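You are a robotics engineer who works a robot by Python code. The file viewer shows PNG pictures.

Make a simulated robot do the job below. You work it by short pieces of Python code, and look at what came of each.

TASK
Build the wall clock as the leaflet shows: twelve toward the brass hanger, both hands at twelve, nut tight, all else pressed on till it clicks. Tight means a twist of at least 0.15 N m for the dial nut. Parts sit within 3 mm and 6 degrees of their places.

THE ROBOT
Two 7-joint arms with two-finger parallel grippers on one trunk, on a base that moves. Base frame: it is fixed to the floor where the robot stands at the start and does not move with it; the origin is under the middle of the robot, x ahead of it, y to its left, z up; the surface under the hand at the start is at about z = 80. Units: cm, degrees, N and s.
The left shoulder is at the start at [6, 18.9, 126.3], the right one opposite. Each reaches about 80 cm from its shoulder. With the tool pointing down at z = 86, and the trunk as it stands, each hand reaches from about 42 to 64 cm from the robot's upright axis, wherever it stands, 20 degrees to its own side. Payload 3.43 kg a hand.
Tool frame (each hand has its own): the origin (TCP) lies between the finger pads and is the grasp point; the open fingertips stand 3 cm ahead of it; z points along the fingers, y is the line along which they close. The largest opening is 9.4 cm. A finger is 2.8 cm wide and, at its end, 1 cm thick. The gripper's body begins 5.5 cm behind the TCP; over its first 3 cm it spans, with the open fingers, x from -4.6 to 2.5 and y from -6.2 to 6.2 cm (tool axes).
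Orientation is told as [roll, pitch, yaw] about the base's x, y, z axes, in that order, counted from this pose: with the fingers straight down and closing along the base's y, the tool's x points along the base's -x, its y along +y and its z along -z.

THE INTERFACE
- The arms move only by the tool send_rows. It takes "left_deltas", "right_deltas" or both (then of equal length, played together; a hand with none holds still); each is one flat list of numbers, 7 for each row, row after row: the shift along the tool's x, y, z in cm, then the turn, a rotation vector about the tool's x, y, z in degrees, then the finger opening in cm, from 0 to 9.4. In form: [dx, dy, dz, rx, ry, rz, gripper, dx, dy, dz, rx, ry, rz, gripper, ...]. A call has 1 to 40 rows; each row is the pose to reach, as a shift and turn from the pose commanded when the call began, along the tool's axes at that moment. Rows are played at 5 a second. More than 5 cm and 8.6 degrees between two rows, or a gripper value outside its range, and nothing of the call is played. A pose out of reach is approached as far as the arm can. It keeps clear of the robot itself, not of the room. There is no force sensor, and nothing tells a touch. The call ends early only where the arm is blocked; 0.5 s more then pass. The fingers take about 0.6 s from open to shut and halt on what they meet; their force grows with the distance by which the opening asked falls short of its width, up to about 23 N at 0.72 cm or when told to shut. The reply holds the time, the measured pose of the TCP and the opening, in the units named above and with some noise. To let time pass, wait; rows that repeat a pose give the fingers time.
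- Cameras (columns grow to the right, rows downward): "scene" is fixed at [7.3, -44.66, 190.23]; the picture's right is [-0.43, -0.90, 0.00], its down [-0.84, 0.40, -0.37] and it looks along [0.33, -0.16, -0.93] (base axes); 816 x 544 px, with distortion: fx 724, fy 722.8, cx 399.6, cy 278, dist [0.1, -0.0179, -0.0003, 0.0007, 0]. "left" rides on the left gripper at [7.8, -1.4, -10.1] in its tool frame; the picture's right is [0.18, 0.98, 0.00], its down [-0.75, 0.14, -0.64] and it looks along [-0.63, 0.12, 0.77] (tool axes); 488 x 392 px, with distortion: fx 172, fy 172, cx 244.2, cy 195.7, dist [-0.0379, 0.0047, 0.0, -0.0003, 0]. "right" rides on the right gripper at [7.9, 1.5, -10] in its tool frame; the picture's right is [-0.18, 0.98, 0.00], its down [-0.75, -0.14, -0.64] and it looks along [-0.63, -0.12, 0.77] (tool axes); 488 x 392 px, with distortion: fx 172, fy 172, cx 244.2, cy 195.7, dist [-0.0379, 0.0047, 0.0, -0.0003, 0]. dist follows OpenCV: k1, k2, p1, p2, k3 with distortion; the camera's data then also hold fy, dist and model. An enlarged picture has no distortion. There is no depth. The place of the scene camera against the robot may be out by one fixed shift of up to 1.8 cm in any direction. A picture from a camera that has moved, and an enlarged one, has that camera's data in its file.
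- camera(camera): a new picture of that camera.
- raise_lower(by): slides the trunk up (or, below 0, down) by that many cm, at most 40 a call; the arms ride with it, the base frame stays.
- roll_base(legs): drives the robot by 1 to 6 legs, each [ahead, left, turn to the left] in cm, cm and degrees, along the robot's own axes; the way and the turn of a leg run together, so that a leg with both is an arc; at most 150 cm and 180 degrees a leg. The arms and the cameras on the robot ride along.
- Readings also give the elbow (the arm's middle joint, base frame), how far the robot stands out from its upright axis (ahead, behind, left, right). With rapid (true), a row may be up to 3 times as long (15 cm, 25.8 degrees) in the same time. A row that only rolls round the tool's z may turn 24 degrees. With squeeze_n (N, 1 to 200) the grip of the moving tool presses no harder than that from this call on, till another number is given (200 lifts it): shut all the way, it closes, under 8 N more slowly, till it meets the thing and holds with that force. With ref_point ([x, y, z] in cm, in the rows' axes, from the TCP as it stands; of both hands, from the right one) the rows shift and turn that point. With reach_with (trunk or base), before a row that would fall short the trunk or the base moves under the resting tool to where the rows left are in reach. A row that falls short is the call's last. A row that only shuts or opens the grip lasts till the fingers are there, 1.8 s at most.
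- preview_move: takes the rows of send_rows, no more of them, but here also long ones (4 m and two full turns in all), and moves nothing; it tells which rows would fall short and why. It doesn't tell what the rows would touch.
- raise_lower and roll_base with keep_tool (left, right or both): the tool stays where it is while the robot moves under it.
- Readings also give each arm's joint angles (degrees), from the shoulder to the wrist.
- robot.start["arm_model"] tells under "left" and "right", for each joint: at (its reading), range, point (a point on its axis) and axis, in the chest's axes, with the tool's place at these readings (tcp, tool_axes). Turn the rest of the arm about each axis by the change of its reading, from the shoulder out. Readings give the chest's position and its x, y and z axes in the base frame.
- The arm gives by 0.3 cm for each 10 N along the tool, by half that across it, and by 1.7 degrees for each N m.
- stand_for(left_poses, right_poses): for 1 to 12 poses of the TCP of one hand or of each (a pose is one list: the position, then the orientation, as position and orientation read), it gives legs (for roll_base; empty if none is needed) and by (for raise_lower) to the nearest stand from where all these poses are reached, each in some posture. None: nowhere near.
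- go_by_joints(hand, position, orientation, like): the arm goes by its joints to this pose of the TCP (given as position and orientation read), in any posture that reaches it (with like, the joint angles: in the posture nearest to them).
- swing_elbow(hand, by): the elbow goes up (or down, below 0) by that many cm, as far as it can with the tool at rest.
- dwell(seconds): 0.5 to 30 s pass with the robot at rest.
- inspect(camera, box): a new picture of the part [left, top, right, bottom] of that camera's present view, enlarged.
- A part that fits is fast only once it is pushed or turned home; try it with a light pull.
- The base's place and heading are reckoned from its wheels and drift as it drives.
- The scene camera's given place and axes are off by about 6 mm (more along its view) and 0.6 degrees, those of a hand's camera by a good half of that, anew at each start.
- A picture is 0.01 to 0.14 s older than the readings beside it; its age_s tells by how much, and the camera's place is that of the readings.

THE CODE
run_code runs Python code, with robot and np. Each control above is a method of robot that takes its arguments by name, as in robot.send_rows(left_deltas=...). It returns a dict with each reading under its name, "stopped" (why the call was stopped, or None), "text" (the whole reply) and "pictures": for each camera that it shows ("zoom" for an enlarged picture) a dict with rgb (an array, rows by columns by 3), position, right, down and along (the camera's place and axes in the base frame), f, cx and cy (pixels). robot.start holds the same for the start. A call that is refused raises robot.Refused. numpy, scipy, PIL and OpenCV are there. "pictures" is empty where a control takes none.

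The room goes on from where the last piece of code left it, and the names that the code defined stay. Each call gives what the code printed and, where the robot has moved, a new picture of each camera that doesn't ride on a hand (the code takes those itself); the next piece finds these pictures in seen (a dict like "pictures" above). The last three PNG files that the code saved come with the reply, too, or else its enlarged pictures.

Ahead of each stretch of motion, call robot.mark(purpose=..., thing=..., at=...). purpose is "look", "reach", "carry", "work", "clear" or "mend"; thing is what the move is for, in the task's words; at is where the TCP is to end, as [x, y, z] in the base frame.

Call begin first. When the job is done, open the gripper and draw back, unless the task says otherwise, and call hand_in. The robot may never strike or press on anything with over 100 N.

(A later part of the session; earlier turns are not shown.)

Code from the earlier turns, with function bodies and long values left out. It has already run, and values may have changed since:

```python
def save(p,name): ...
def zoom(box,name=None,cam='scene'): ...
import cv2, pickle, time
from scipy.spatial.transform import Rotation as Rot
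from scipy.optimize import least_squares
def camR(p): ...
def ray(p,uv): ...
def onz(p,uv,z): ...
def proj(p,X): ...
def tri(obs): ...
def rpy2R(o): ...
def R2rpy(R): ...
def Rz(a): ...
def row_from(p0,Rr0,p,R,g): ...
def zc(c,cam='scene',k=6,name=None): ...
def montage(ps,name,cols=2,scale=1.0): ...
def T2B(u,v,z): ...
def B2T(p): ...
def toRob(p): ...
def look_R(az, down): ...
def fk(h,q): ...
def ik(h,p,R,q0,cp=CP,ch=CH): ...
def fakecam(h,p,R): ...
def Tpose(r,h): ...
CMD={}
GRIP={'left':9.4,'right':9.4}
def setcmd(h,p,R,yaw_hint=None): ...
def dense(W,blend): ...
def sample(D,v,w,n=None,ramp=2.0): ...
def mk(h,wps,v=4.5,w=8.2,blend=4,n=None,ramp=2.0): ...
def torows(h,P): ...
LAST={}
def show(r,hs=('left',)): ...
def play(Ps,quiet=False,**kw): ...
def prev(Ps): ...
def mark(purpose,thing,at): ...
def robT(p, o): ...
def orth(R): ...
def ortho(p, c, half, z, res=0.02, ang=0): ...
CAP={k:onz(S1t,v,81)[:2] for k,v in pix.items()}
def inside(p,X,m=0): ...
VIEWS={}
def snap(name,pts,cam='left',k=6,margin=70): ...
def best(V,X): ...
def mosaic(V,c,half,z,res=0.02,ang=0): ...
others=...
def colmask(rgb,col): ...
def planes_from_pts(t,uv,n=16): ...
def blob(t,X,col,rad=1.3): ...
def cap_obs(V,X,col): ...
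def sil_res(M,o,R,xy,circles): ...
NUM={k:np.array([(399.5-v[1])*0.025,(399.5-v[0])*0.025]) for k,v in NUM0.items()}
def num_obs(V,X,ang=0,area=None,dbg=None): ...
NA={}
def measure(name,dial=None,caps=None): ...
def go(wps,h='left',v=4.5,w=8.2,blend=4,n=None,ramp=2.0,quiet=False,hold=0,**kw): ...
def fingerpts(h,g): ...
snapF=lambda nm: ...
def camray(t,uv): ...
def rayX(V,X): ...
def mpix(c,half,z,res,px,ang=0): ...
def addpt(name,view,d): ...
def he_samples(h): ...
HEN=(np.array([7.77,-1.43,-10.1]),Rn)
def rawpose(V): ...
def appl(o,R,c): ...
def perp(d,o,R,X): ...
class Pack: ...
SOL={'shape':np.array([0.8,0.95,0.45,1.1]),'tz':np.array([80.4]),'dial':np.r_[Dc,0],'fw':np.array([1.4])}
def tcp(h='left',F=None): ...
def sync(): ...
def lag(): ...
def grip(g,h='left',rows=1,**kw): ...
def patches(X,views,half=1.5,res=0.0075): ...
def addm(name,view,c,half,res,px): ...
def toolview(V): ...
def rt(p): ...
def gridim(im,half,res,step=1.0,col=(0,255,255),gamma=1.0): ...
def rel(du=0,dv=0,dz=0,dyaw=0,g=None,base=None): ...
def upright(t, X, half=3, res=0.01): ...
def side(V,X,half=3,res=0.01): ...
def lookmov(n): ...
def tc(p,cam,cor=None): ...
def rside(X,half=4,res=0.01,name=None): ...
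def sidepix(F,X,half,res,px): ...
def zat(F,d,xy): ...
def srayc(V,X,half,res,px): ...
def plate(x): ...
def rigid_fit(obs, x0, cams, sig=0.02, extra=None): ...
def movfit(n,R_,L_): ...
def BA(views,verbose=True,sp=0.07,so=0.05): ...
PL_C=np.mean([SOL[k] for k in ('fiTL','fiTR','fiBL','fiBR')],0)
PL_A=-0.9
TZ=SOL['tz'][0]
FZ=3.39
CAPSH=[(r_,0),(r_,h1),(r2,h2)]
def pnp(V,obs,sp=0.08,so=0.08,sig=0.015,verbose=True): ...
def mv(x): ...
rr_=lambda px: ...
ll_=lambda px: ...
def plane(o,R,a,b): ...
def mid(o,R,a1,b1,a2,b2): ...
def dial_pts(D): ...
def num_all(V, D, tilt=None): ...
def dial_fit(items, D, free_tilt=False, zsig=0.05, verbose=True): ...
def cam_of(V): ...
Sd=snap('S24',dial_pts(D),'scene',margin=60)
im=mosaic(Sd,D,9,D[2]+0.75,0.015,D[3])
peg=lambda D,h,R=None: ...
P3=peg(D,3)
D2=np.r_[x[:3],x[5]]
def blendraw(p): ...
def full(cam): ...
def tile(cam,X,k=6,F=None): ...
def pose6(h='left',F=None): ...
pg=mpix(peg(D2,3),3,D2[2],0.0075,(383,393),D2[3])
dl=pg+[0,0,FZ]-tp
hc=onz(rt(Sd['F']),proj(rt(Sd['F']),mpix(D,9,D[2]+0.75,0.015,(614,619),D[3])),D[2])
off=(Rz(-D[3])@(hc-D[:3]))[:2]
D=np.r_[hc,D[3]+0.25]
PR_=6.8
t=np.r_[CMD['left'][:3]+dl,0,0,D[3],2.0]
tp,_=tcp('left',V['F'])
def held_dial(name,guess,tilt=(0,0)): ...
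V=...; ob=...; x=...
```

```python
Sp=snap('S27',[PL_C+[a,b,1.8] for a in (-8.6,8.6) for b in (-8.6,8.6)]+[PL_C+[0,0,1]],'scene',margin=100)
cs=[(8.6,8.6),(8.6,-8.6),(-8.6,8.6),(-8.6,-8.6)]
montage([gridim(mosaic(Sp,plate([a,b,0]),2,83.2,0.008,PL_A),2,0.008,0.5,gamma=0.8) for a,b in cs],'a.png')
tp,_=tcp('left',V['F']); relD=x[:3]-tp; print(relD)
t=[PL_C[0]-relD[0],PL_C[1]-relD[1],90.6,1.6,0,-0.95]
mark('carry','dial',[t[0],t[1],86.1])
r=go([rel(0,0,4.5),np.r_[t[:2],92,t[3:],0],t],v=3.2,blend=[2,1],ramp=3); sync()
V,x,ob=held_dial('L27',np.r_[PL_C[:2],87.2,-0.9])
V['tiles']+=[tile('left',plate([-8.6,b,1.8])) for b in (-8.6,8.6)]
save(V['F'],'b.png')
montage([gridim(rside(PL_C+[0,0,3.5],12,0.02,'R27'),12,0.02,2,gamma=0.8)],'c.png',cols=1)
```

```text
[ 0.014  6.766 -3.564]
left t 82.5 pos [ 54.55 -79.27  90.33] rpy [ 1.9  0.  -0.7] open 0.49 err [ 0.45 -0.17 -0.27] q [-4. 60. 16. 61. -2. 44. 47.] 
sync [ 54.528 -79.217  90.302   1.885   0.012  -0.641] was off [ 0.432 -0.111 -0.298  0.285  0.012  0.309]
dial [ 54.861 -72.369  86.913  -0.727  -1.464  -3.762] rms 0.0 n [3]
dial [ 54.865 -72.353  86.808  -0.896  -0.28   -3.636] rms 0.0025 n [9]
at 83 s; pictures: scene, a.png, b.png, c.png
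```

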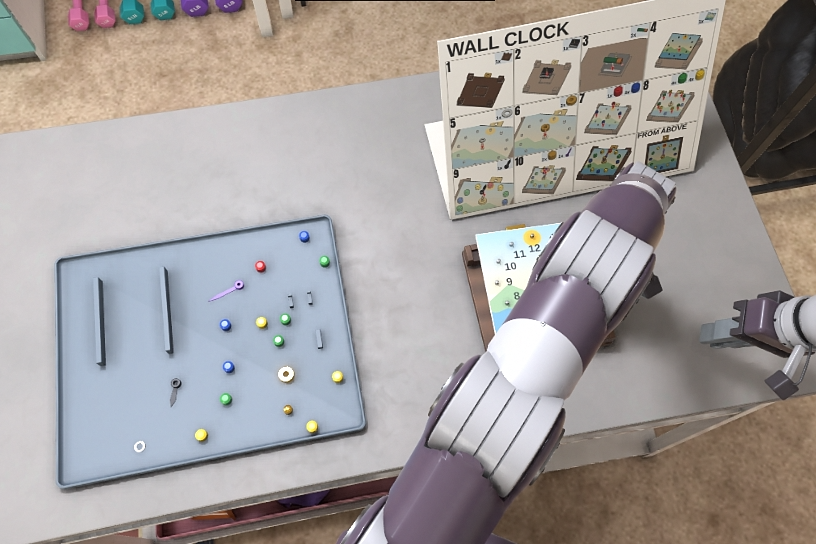

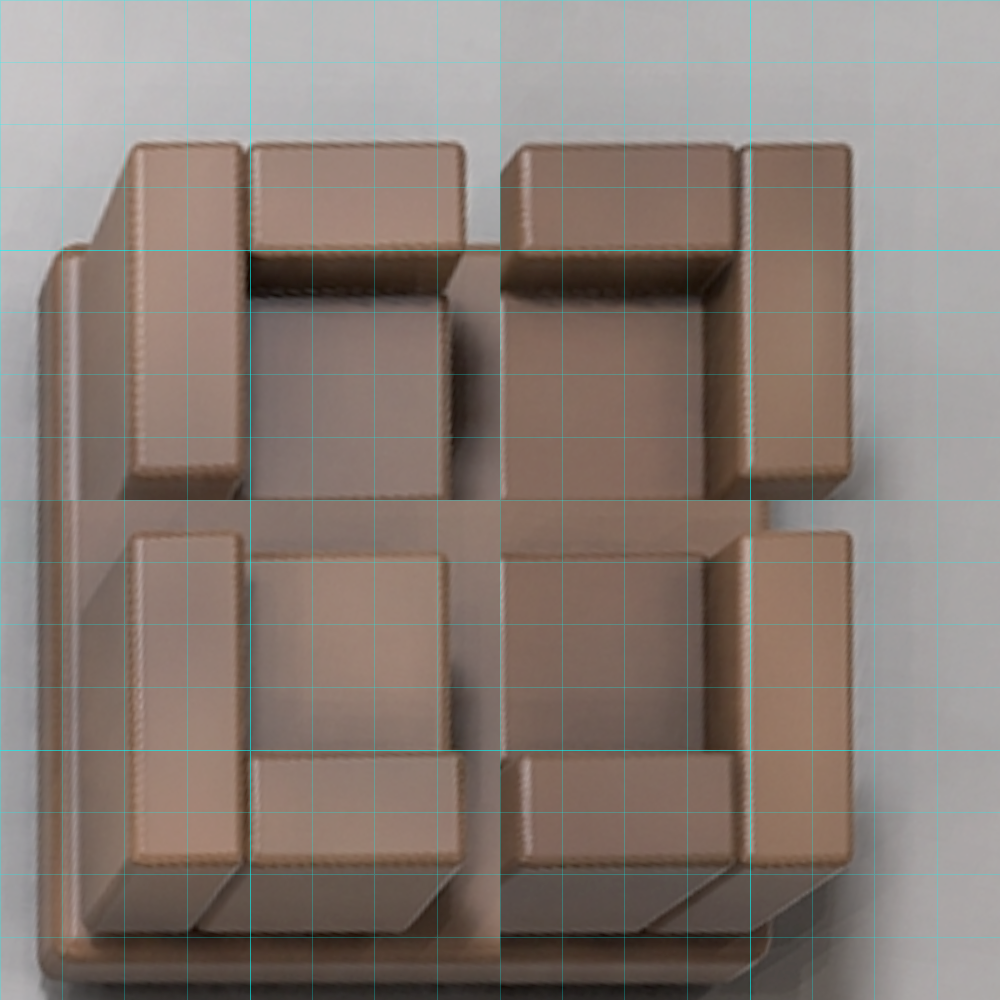

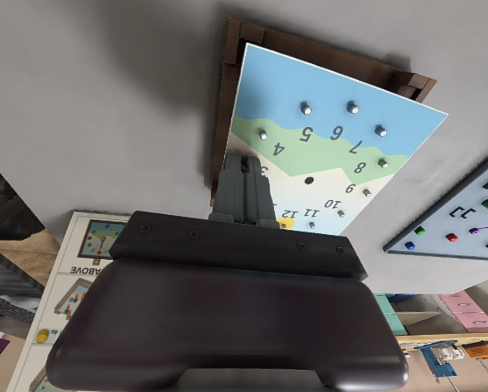

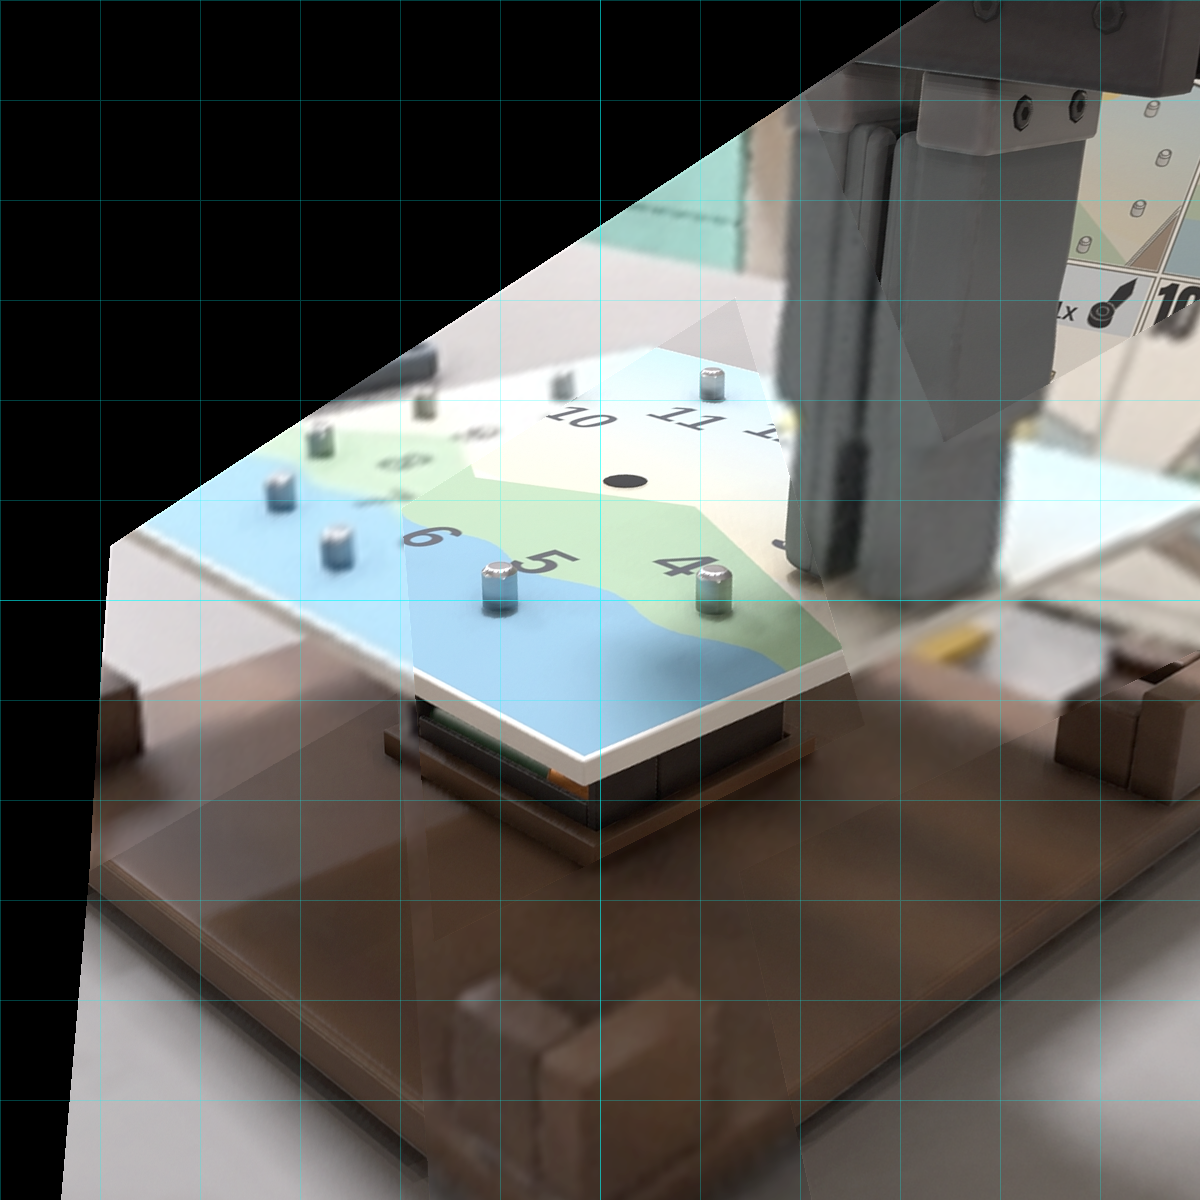

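```python
def eul(a): return Rot.from_euler('xyz',a,degrees=True).as_matrix()
def move_held(x,goal,V):
    # new command that brings a held thing from pose x to pose goal
    tp,tR=tcp('left',V['F']); dR=eul(goal[3:6])@eul(x[3:6]).T
    pn=np.array(goal[:3])+dR@(tp-x[:3]); c=CMD['left']; o=R2rpy(dR@rpy2R(c[3:])); o[2]+=360*np.round((c[5]-o[2])/360)
    return np.r_[c[:3]+pn-tp,o,GRIP['left']]
POST={'nl':plate([-9.515,9.55,1.8]),'nr':plate([-9.515,-9.43,1.8])}
goal=np.r_[54.10,-72.33,86.7,0,0,-0.9]
t=move_held(x,goal,V); print(t)
mark('carry','dial',[t[0],t[1],86.1])
r=go([t],v=0.35,w=1.2); lag()
V,x,ob=held_dial('L28',np.r_[goal[:3],goal[5]])
V['tiles']+=[tile('left',X) for X in POST.values()]
montage([gridim(mosaic(V,X,1.5,83.2,0.005,PL_A),1.5,0.005,0.5,gamma=0.6) for X in POST.values()],'a.png')
```

```text
[ 54.107 -79.257  90.086   2.795   0.245   2.099   0.   ]
left t 83.7 pos [ 53.88 -79.26  90.19] rpy [2.5 0.  1.8] open 0.49 err [-0.23  0.    0.1 ] q [-4. 61. 16. 61. -2. 44. 50.] 
at [ 53.926 -79.241  90.168   2.48    0.009   1.822] lag [-0.181  0.016  0.082 -0.315 -0.236 -0.277] open 0.49
dial [ 53.96  -72.345  86.758  -0.4    -0.185  -1.208] rms 0.0026 n [9]
dial [ 53.962 -72.343  86.756  -0.389  -0.187  -1.194] rms 0.002 n [9]
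at 84 s; pictures: scene, a.png
```

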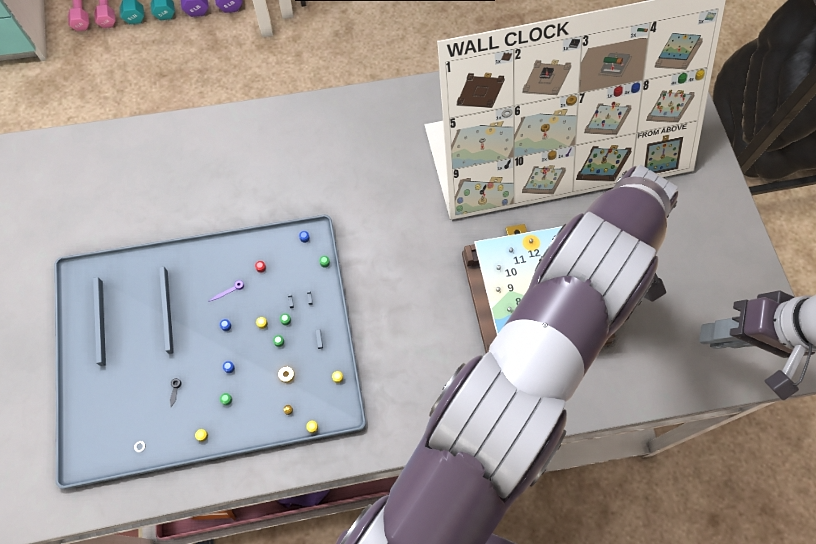

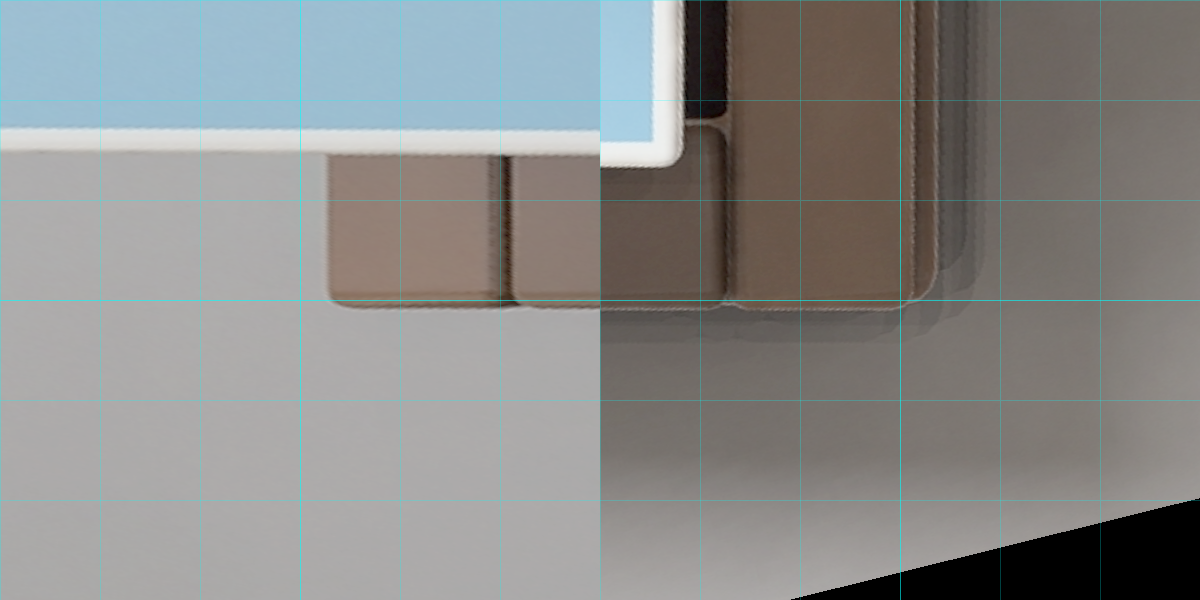

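```python
goal=np.r_[54.05,-72.39,86.5,0,0,-0.9]
t=move_held(x,goal,V); t2=t.copy(); t2[2]-=2.15
mark('carry','dial',[t[0],t[1],86.1])
r=go([t,t2],v=0.45,w=1.2,blend=0.1); lag()
V,x,ob=held_dial('L29',np.r_[goal[:2],84.35,goal[5]])
V['tiles']+=[tile('left',X) for X in POST.values()]+[tile('left',PL_C+[0,0,4])]
montage([gridim(mosaic(V,X,1.5,83.2,0.005,PL_A),1.5,0.005,0.5,gamma=0.6) for X in POST.values()]+[gridim(mosaic(V,x,1.5,x[2],0.005,PL_A),1.5,0.005,0.5)],'a.png',cols=3)
montage([gridim(rside(PL_C+[0,0,3],1.5,0.005),1.5,0.005,0.5),gridim(rside(plate([-8.5,-8.5,2]),1.5,0.005),1.5,0.005,0.5),gridim(rside(plate([8.5,-8.5,2]),1.5,0.005),1.5,0.005,0.5)],'b.png',cols=3)
```

```text
left t 85.6 pos [ 54.26 -79.26  87.63] rpy [ 2.9 -0.1  2.3] open 0.49 err [ 0.02  0.07 -0.  ] q [-4. 65. 16. 58. -3. 44. 51.] 
at [ 54.207 -79.276  87.625   2.867  -0.007   2.285] lag [-0.034  0.051 -0.008 -0.327 -0.416 -0.112] open 0.49
dial [ 54.194 -72.342  84.245   0.071  -0.223  -0.711] rms 0.0023 n [9]
dial [ 54.194 -72.344  84.245   0.078  -0.201  -0.721] rms 0.0026 n [9]
at 86 s; pictures: scene, a.png, b.png
```

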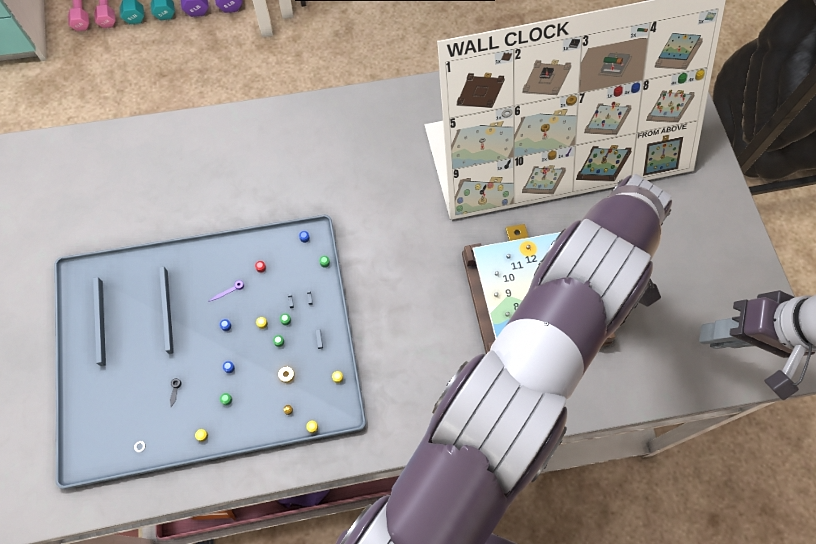

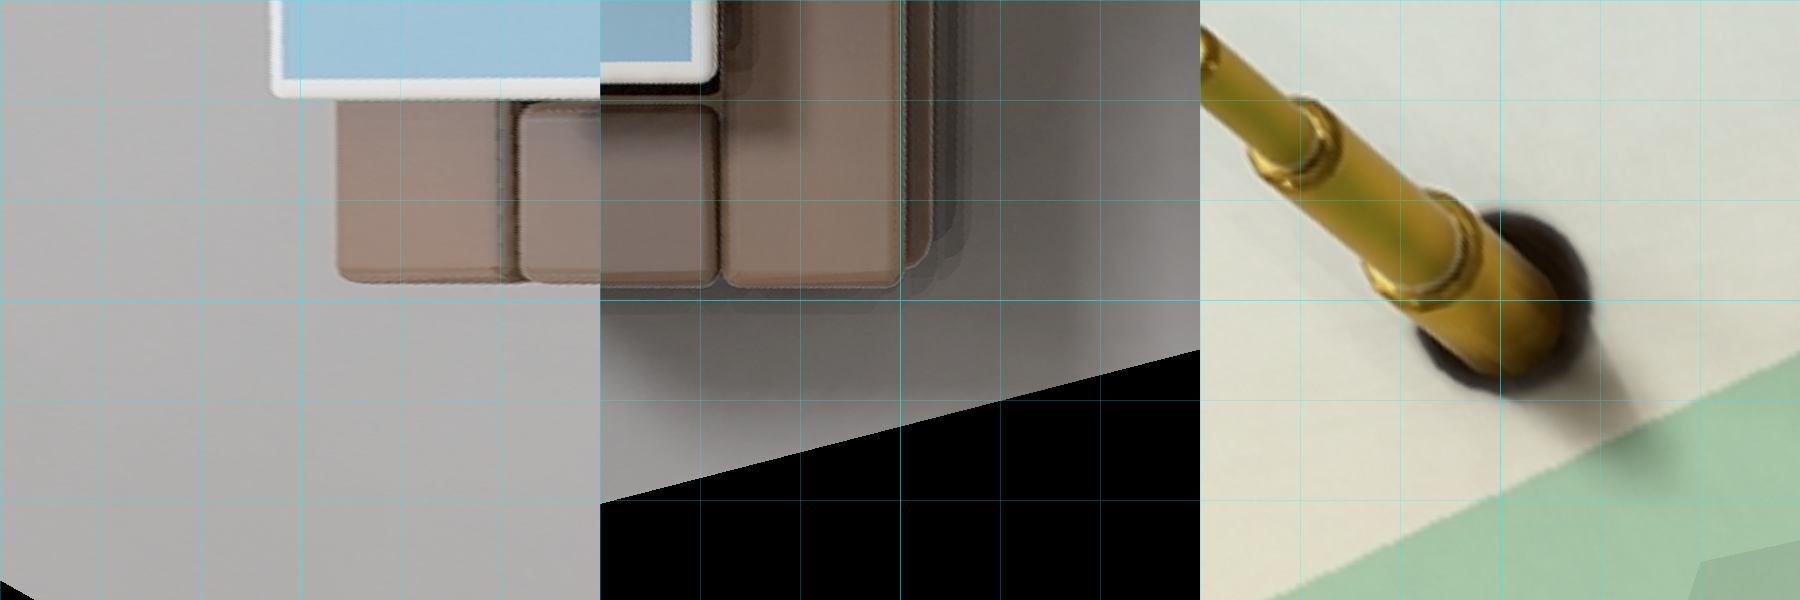

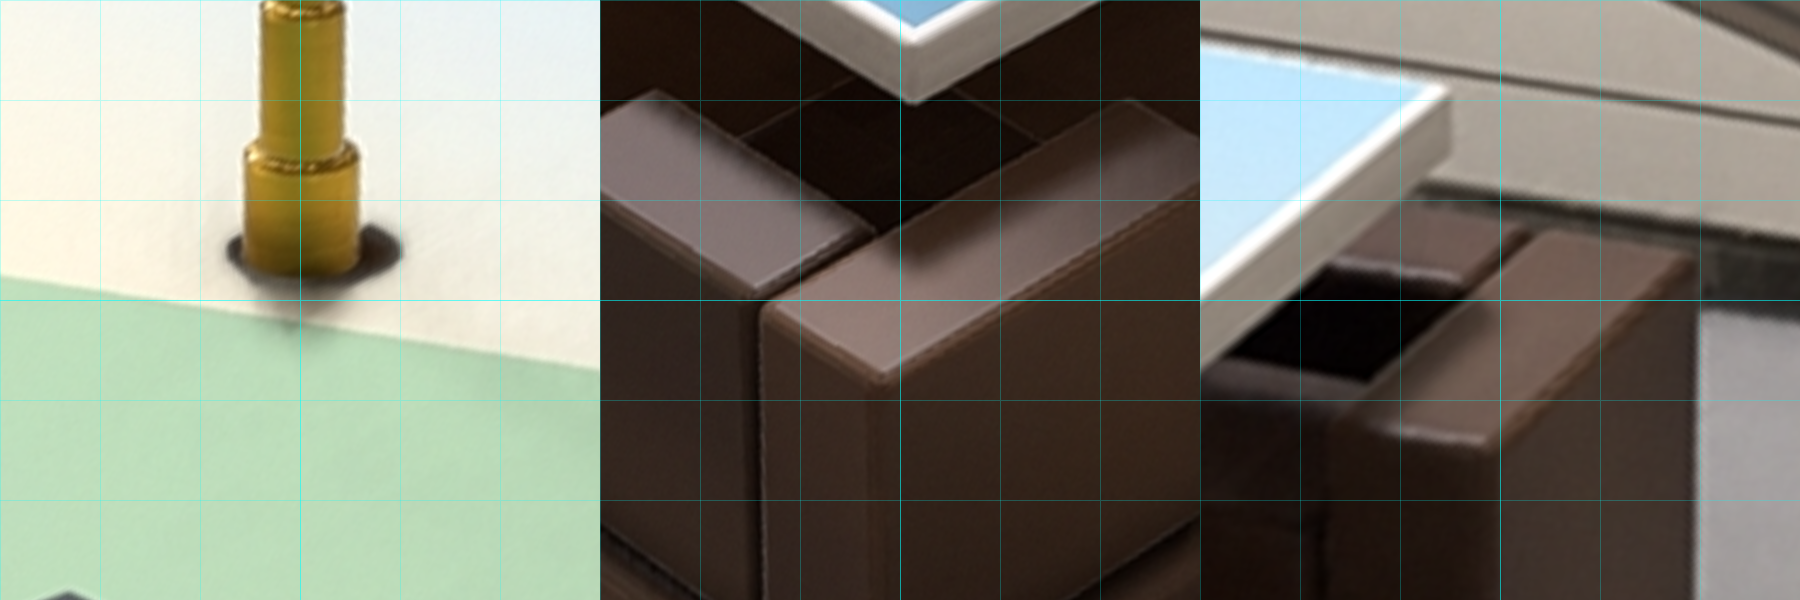

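```python
goal=x.copy(); goal[:3]+=[-0.07,0.035,0]; goal[5]-=0.3; goal[3]=0.1; goal[4]=0
t=move_held(x,goal,V); t2=t.copy(); t2[2]-=1.3
mark('carry','dial',t2)
r=go([t,t2],v=0.25,w=0.4,blend=0.03); lag()
V,x,ob=held_dial('L30',np.r_[goal[:2],82.95,goal[5]])
V['tiles']+=[tile('left',X) for X in POST.values()]+[tile('left',PL_C+[0,0,3])]
montage([gridim(mosaic(V,X,1.5,83.1,0.005,PL_A),1.5,0.005,0.5,gamma=0.6) for X in POST.values()]+[gridim(mosaic(V,x,1.5,x[2],0.005,PL_A),1.5,0.005,0.5)],'a.png',cols=3)
montage([gridim(rside(PL_C+[0,0,2],1.5,0.005),1.5,0.005,0.5),gridim(rside(plate([-8.5,-8.5,2]),1.5,0.005),1.5,0.005,0.5),gridim(rside(plate([8.5,8.5,2]),1.5,0.005),1.5,0.005,0.5)],'b.png',cols=3)
```

```text
left t 87.7 pos [ 53.99 -79.38  86.36] rpy [3.2 0.4 1.8] open 0.49 err [-0.15 -0.09  0.03] q [-4. 67. 15. 56. -3. 44. 50.] 
at [ 54.022 -79.365  86.369   3.228   0.409   1.815] lag [-0.125 -0.071  0.04   0.001 -0.2   -0.281] open 0.49
dial [ 54.022 -72.414  83.028   0.28    0.253  -1.047] rms 0.0027 n [9]
dial [ 54.023 -72.413  83.025   0.275   0.25   -1.062] rms 0.0033 n [9]
at 88 s; pictures: scene, a.png, b.png
```

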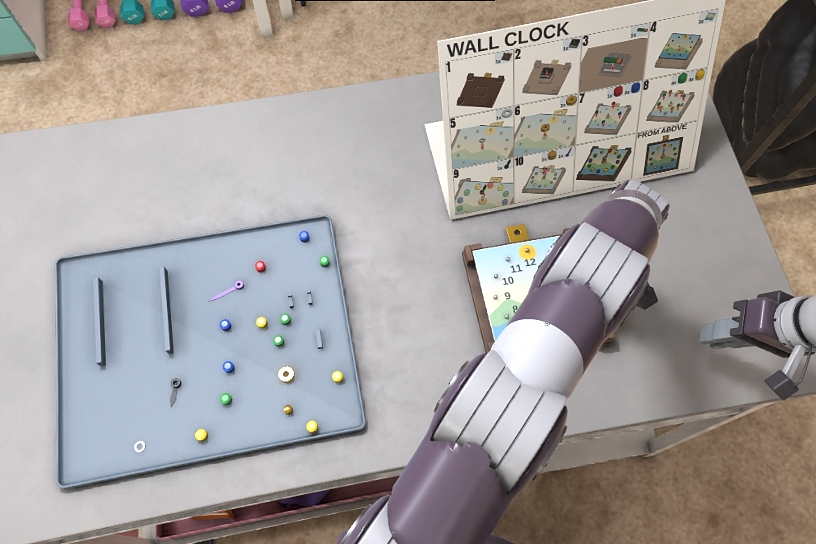

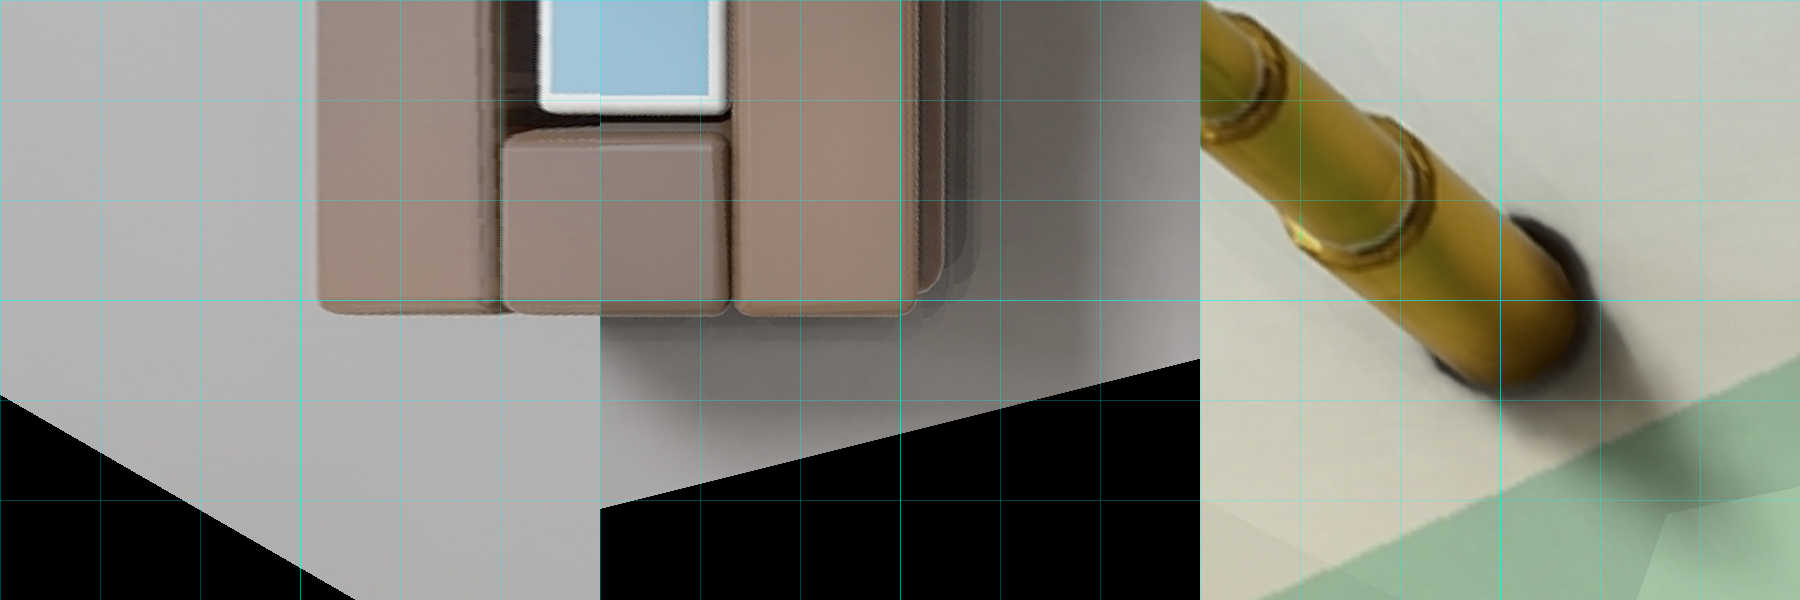

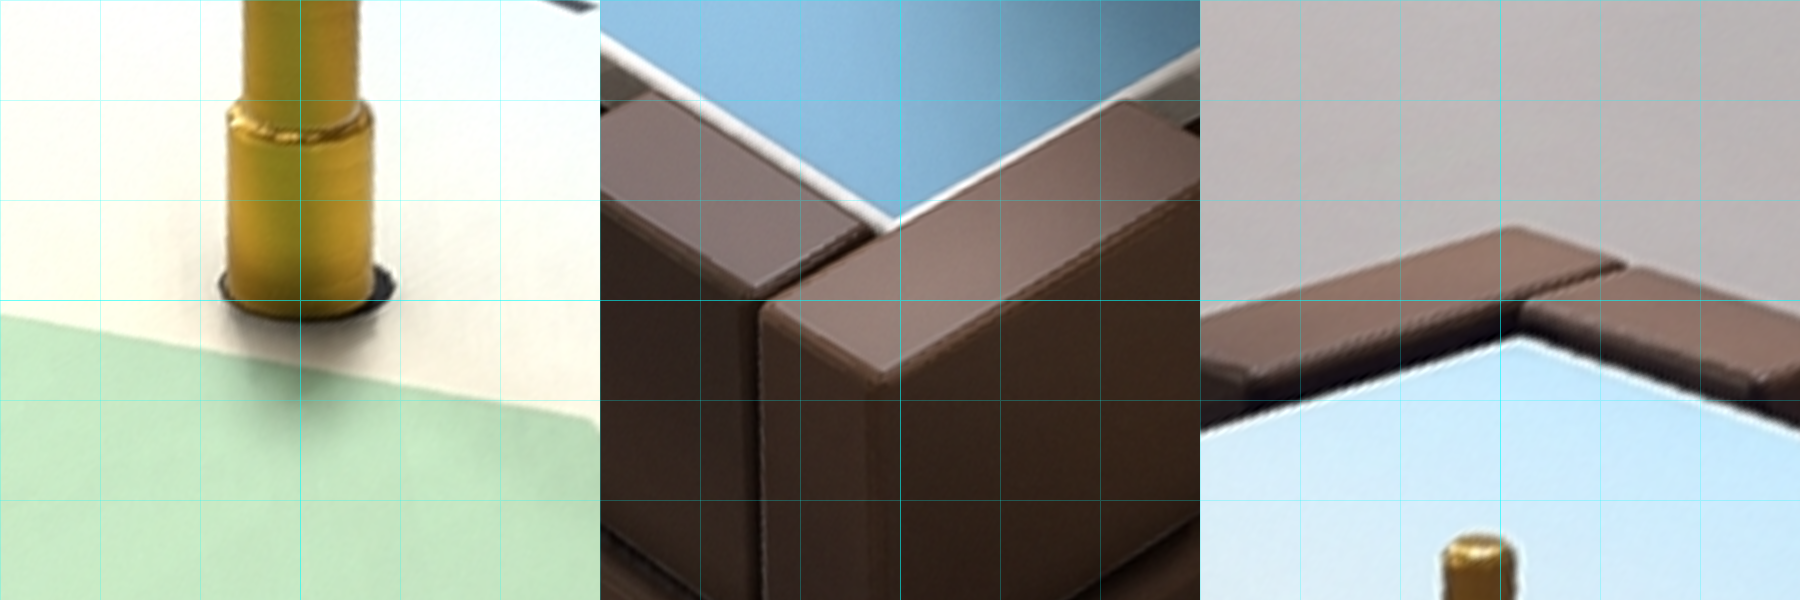

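```python
t=rel(0,0.02,-0.7); t[3]-=0.25
mark('work','dial',t)
r=go([t],v=0.25); lag()
V,x,ob=held_dial('L31',np.r_[x[:2],82.78,x[5]])
montage([gridim(rside(PL_C+[0,0,2],1.5,0.005),1.5,0.005,0.5),gridim(rside(plate([-8.5,-8.5,2]),1.5,0.005),1.5,0.005,0.5),gridim(rside(plate([8.5,8.5,2]),1.5,0.005),1.5,0.005,0.5),
  gridim(rside(plate([-6.8,-8.5,1.2]),1.5,0.005),1.5,0.005,0.5),gridim(rside(plate([6.8,-8.5,1.2]),1.5,0.005),1.5,0.005,0.5),gridim(rside(plate([-8.5,6.8,1.2]),1.5,0.005),1.5,0.005,0.5)],'b.png',cols=3)
```

```text
left t 88.7 pos [ 53.99 -79.37  86.31] rpy [3.  0.1 1.9] open 0.49 err [-0.15 -0.1   0.68] q [-4. 68. 15. 56. -3. 44. 50.] 
at [ 54.023 -79.373  86.334   2.981   0.128   1.865] lag [-0.124 -0.099  0.705  0.004 -0.481 -0.232] open 0.49
dial [ 54.035 -72.442  82.954  -0.095  -0.076  -1.034] rms 0.0029 n [9]
dial [ 54.033 -72.444  82.957  -0.121  -0.073  -1.032] rms 0.0023 n [9]
at 89 s; pictures: scene, b.png
```

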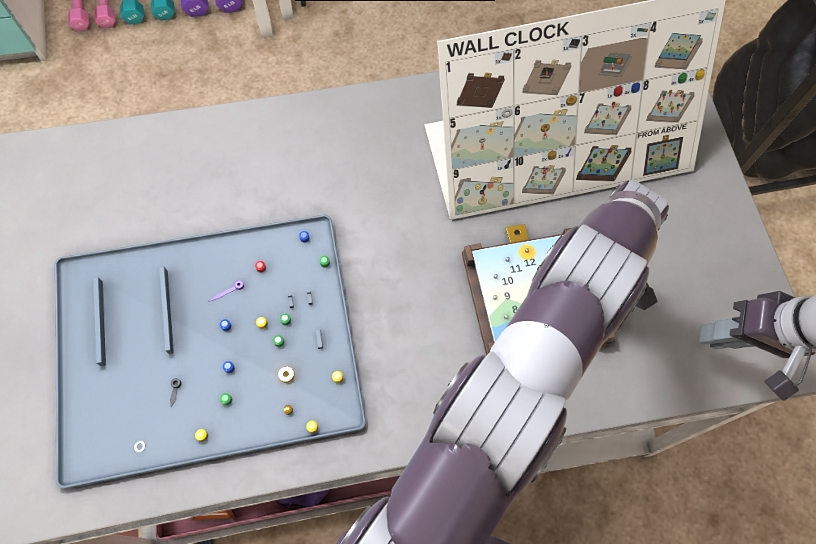

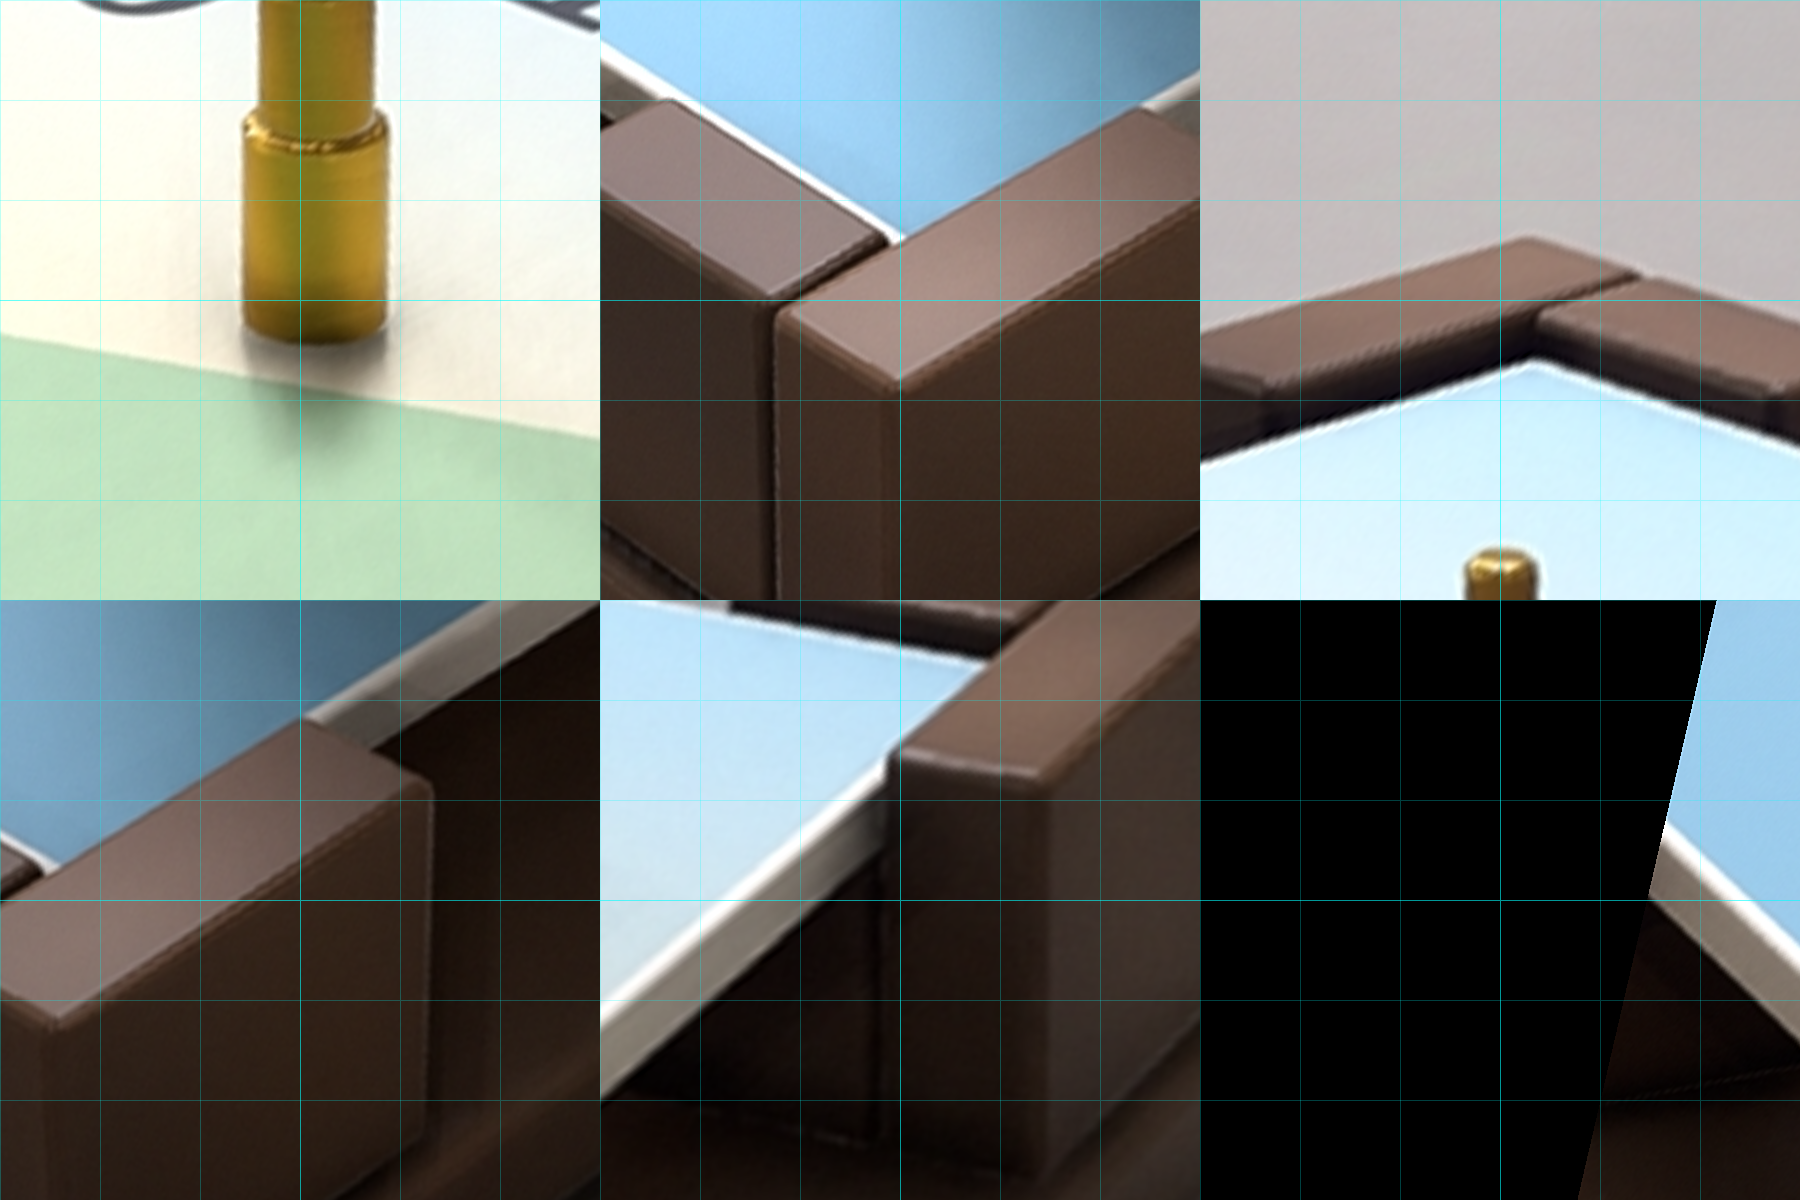

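```python
WA=SOL['washer'].copy()
Sw=snap('S32',[WA],'scene'); imw=gridim(mosaic(Sw,WA,1.5,TZ+0.1,0.005),1.5,0.005,0.5)
mark('clear','dial',rel(dz=6))
go([rel(0,0,0.65),rel(0,0,0.75,g=1.8)],v=0.7,blend=0.01,hold=1,quiet=True)
mark('reach','washer',[WA[0],WA[1],86.5])
up=rel(0,0,5.5); up[3:5]=[1.5,0]
r=go([up,[WA[0],WA[1],91,0,0,45,2.6],[WA[0],WA[1],86.3,0,0,45,2.6]],blend=[2,3]); sync()
V=snap('L32',[WA]+[np.r_[CAP[k],81] for k in ('y3','g4','b3','b2')]+[others['hour']]); snapF('L32')
montage([imw,gridim(mosaic(V,WA,1.5,TZ+0.1,0.005),1.5,0.005,0.5)],'a.png')
DD=np.r_[x[:3],x[5]]
Sd=snap('S33',dial_pts(DD)+[peg(DD,h) for h in range(12)],'scene',margin=60); obS=num_all(Sd,DD)
xs=dial_fit([(*cam_of(Sd),obS)],DD,zsig=3,free_tilt=True); xs=dial_fit([(*cam_of(Sd),obS)],np.r_[DD[:2],82.85,DD[3]],zsig=0.001)
Rd=snap('R33',dial_pts(DD)+[peg(DD,h) for h in range(12)]+[DD[:3]+[0,0,3]],'right',margin=60); obR=num_all(Rd,DD)
xr=dial_fit([(*cam_of(Rd),obR)],DD,zsig=3,free_tilt=True)
montage([mosaic(Sd,DD,11,82.85,0.025,PL_A),side(Rd,DD[:3],10,0.025)],'b.png')
```

```text
left t 95.2 pos [43.1  -9.73 86.13] rpy [-0.1  0.  45. ] open 2.58 err [-0.09 -0.03 -0.17] q [ 97.  49.  28.  82.   1.  20. -10.] 
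sync [43.128 -9.741 86.128 -0.106 -0.01  45.002] was off [-0.055 -0.043 -0.172 -0.106 -0.01   0.002]
dial [ 54.108 -72.37   83.059  -0.113  -0.017  -1.116] rms 0.0028 n [12]
dial [ 54.178 -72.429  82.85   -0.009  -0.009  -1.1  ] rms 0.0079 n [12]
numpy/_core/fromnumeric.py:3860: RuntimeWarning: Mean of empty slice.
  return _methods._mean(a, axis=axis, dtype=dtype,
numpy/_core/_methods.py:144: RuntimeWarning: invalid value encountered in scalar divide
  ret = ret.dtype.type(ret / rcount)
dial [ 54.033 -72.444  82.957   0.      0.     -1.032] rms nan n [0]
at 95 s; pictures: scene, a.png, b.png
```

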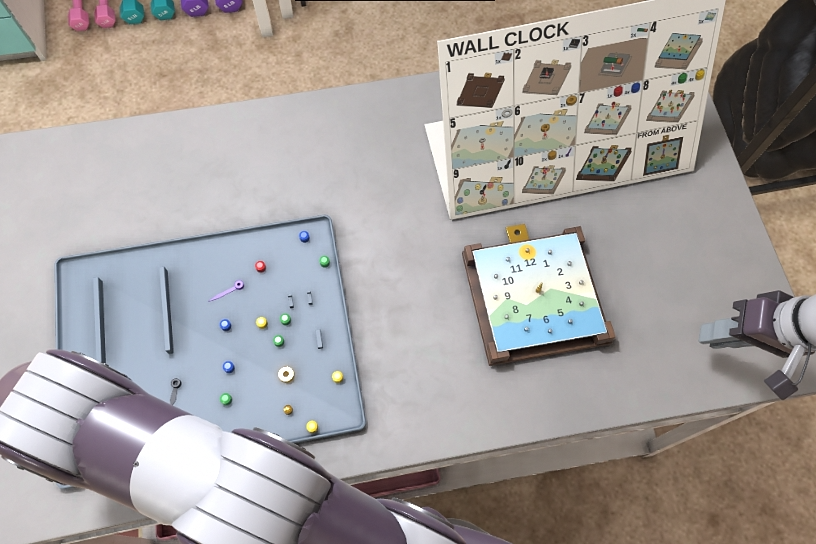

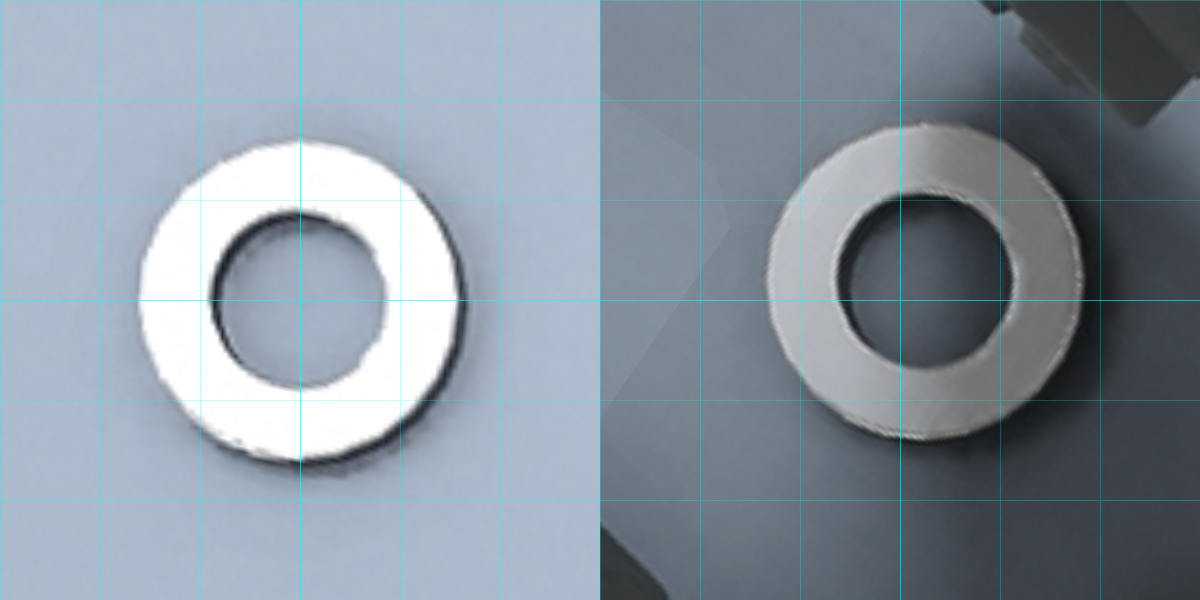

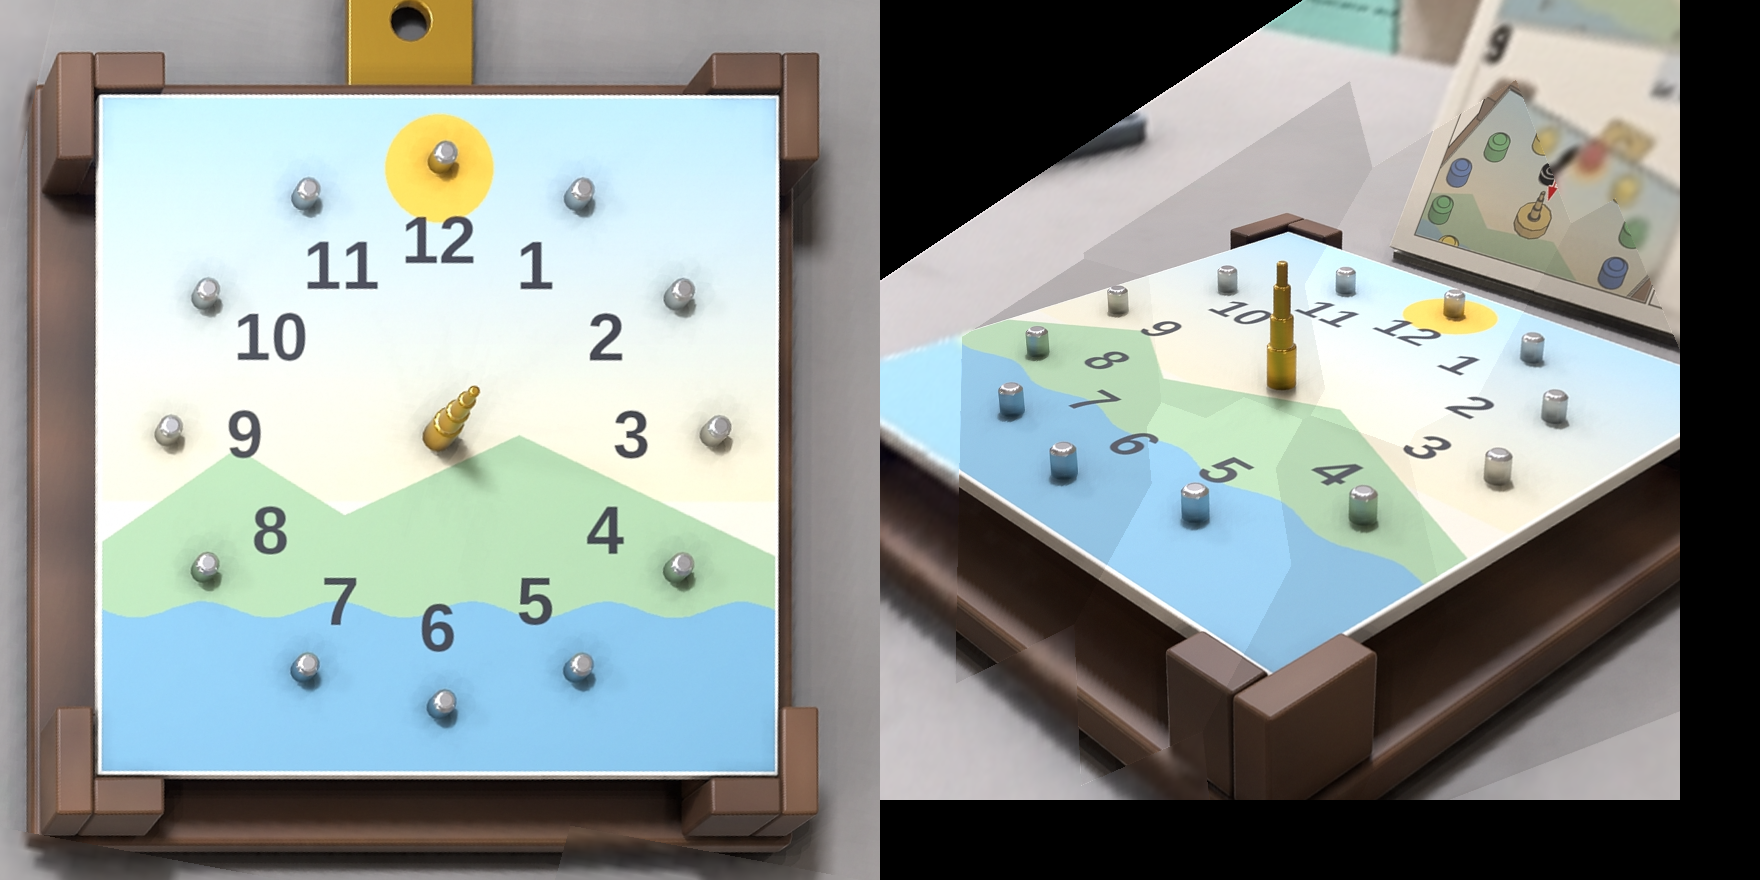

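```python
def cap_pnp(V,keys,verbose=True):
    # correct the picture's place by the caps that still lie in the tray
    F=rt(V['F']); ob={}
    for k in keys:
        M=cap_obs(V,np.r_[CAP[k],TZ+0.7],k[0])
        if M is None: continue
        s=least_squares(lambda x:sil_res(M,F['position'],camR(F),x,[(a,TZ+b) for a,b in CAPSH]),CAP[k])
        if np.abs(s.fun).max()<0.07 and np.linalg.norm(s.x-CAP[k])<0.5: ob[k]=M
        elif verbose: print(' skip',k,s.x-CAP[k],np.abs(s.fun).max().round(2))
    f=lambda x:np.concatenate([sil_res(M,F['position']+x,camR(F),CAP[k],[(a,TZ+b) for a,b in CAPSH])/0.04 for k,M in ob.items()]+[x/0.12])
    s=least_squares(f,np.zeros(3))
    if verbose: print(' cap pnp',list(ob),s.x)
    return s.x
sh=cap_pnp(V,['y3','g4','b3','b2'])
F=rt(V['F']); w=mpix(WA,1.5,TZ+0.1,0.005,(325,281))-F['position']; o=F['position']+sh
Wn=o+w*(TZ+0.1-o[2])/w[2]; tp,_=tcp('left',V['F']); print(Wn,tp+sh)
dl=np.r_[Wn[:2],TZ+FZ-0.1]-(tp+sh); print(dl)
t=np.r_[CMD['left'][:3]+dl,0,0,45,2.3]
mark('reach','washer',t)
r=go([np.r_[t[:2],t[2]+0.8,t[3:]],t],v=0.7,blend=0.3); lag()
p,R=tcp(); V=snap('L33',[p+R@[0,0,3.4]]+[np.r_[CAP[k],81] for k in ('y3','g4','b3','b2')],margin=60); sh=cap_pnp(V,['y3','g4','b3','b2']); print('tip over floor',p[2]+sh[2]-FZ-TZ)
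montage([gridim(mosaic(toolview(V),[0,0],2.5,-FZ+0.1,0.005),2.5,0.005,0.5,gamma=0.6)],'a.png',cols=1)
```

```text
cap pnp ['y3', 'g4', 'b3', 'b2'] [-0.106  0.112  0.077]
[43.193 -9.682 80.323] [43.021 -9.629 86.205]
[ 0.171 -0.053 -2.692]
left t 96.7 pos [43.36 -9.78 83.52] rpy [-0.   0.2 45.1] open 2.32 err [0.06 0.01 0.08] q [96. 54. 28. 79.  0. 19. -9.] 
at [43.342 -9.754 83.516  0.041  0.197 45.081] lag [0.043 0.04  0.081 0.041 0.197 0.081] open 2.32
 cap pnp ['y3', 'g4'] [-0.075  0.081  0.005]
tip over floor -0.09088280417316241
at 97 s; pictures: scene, a.png
```

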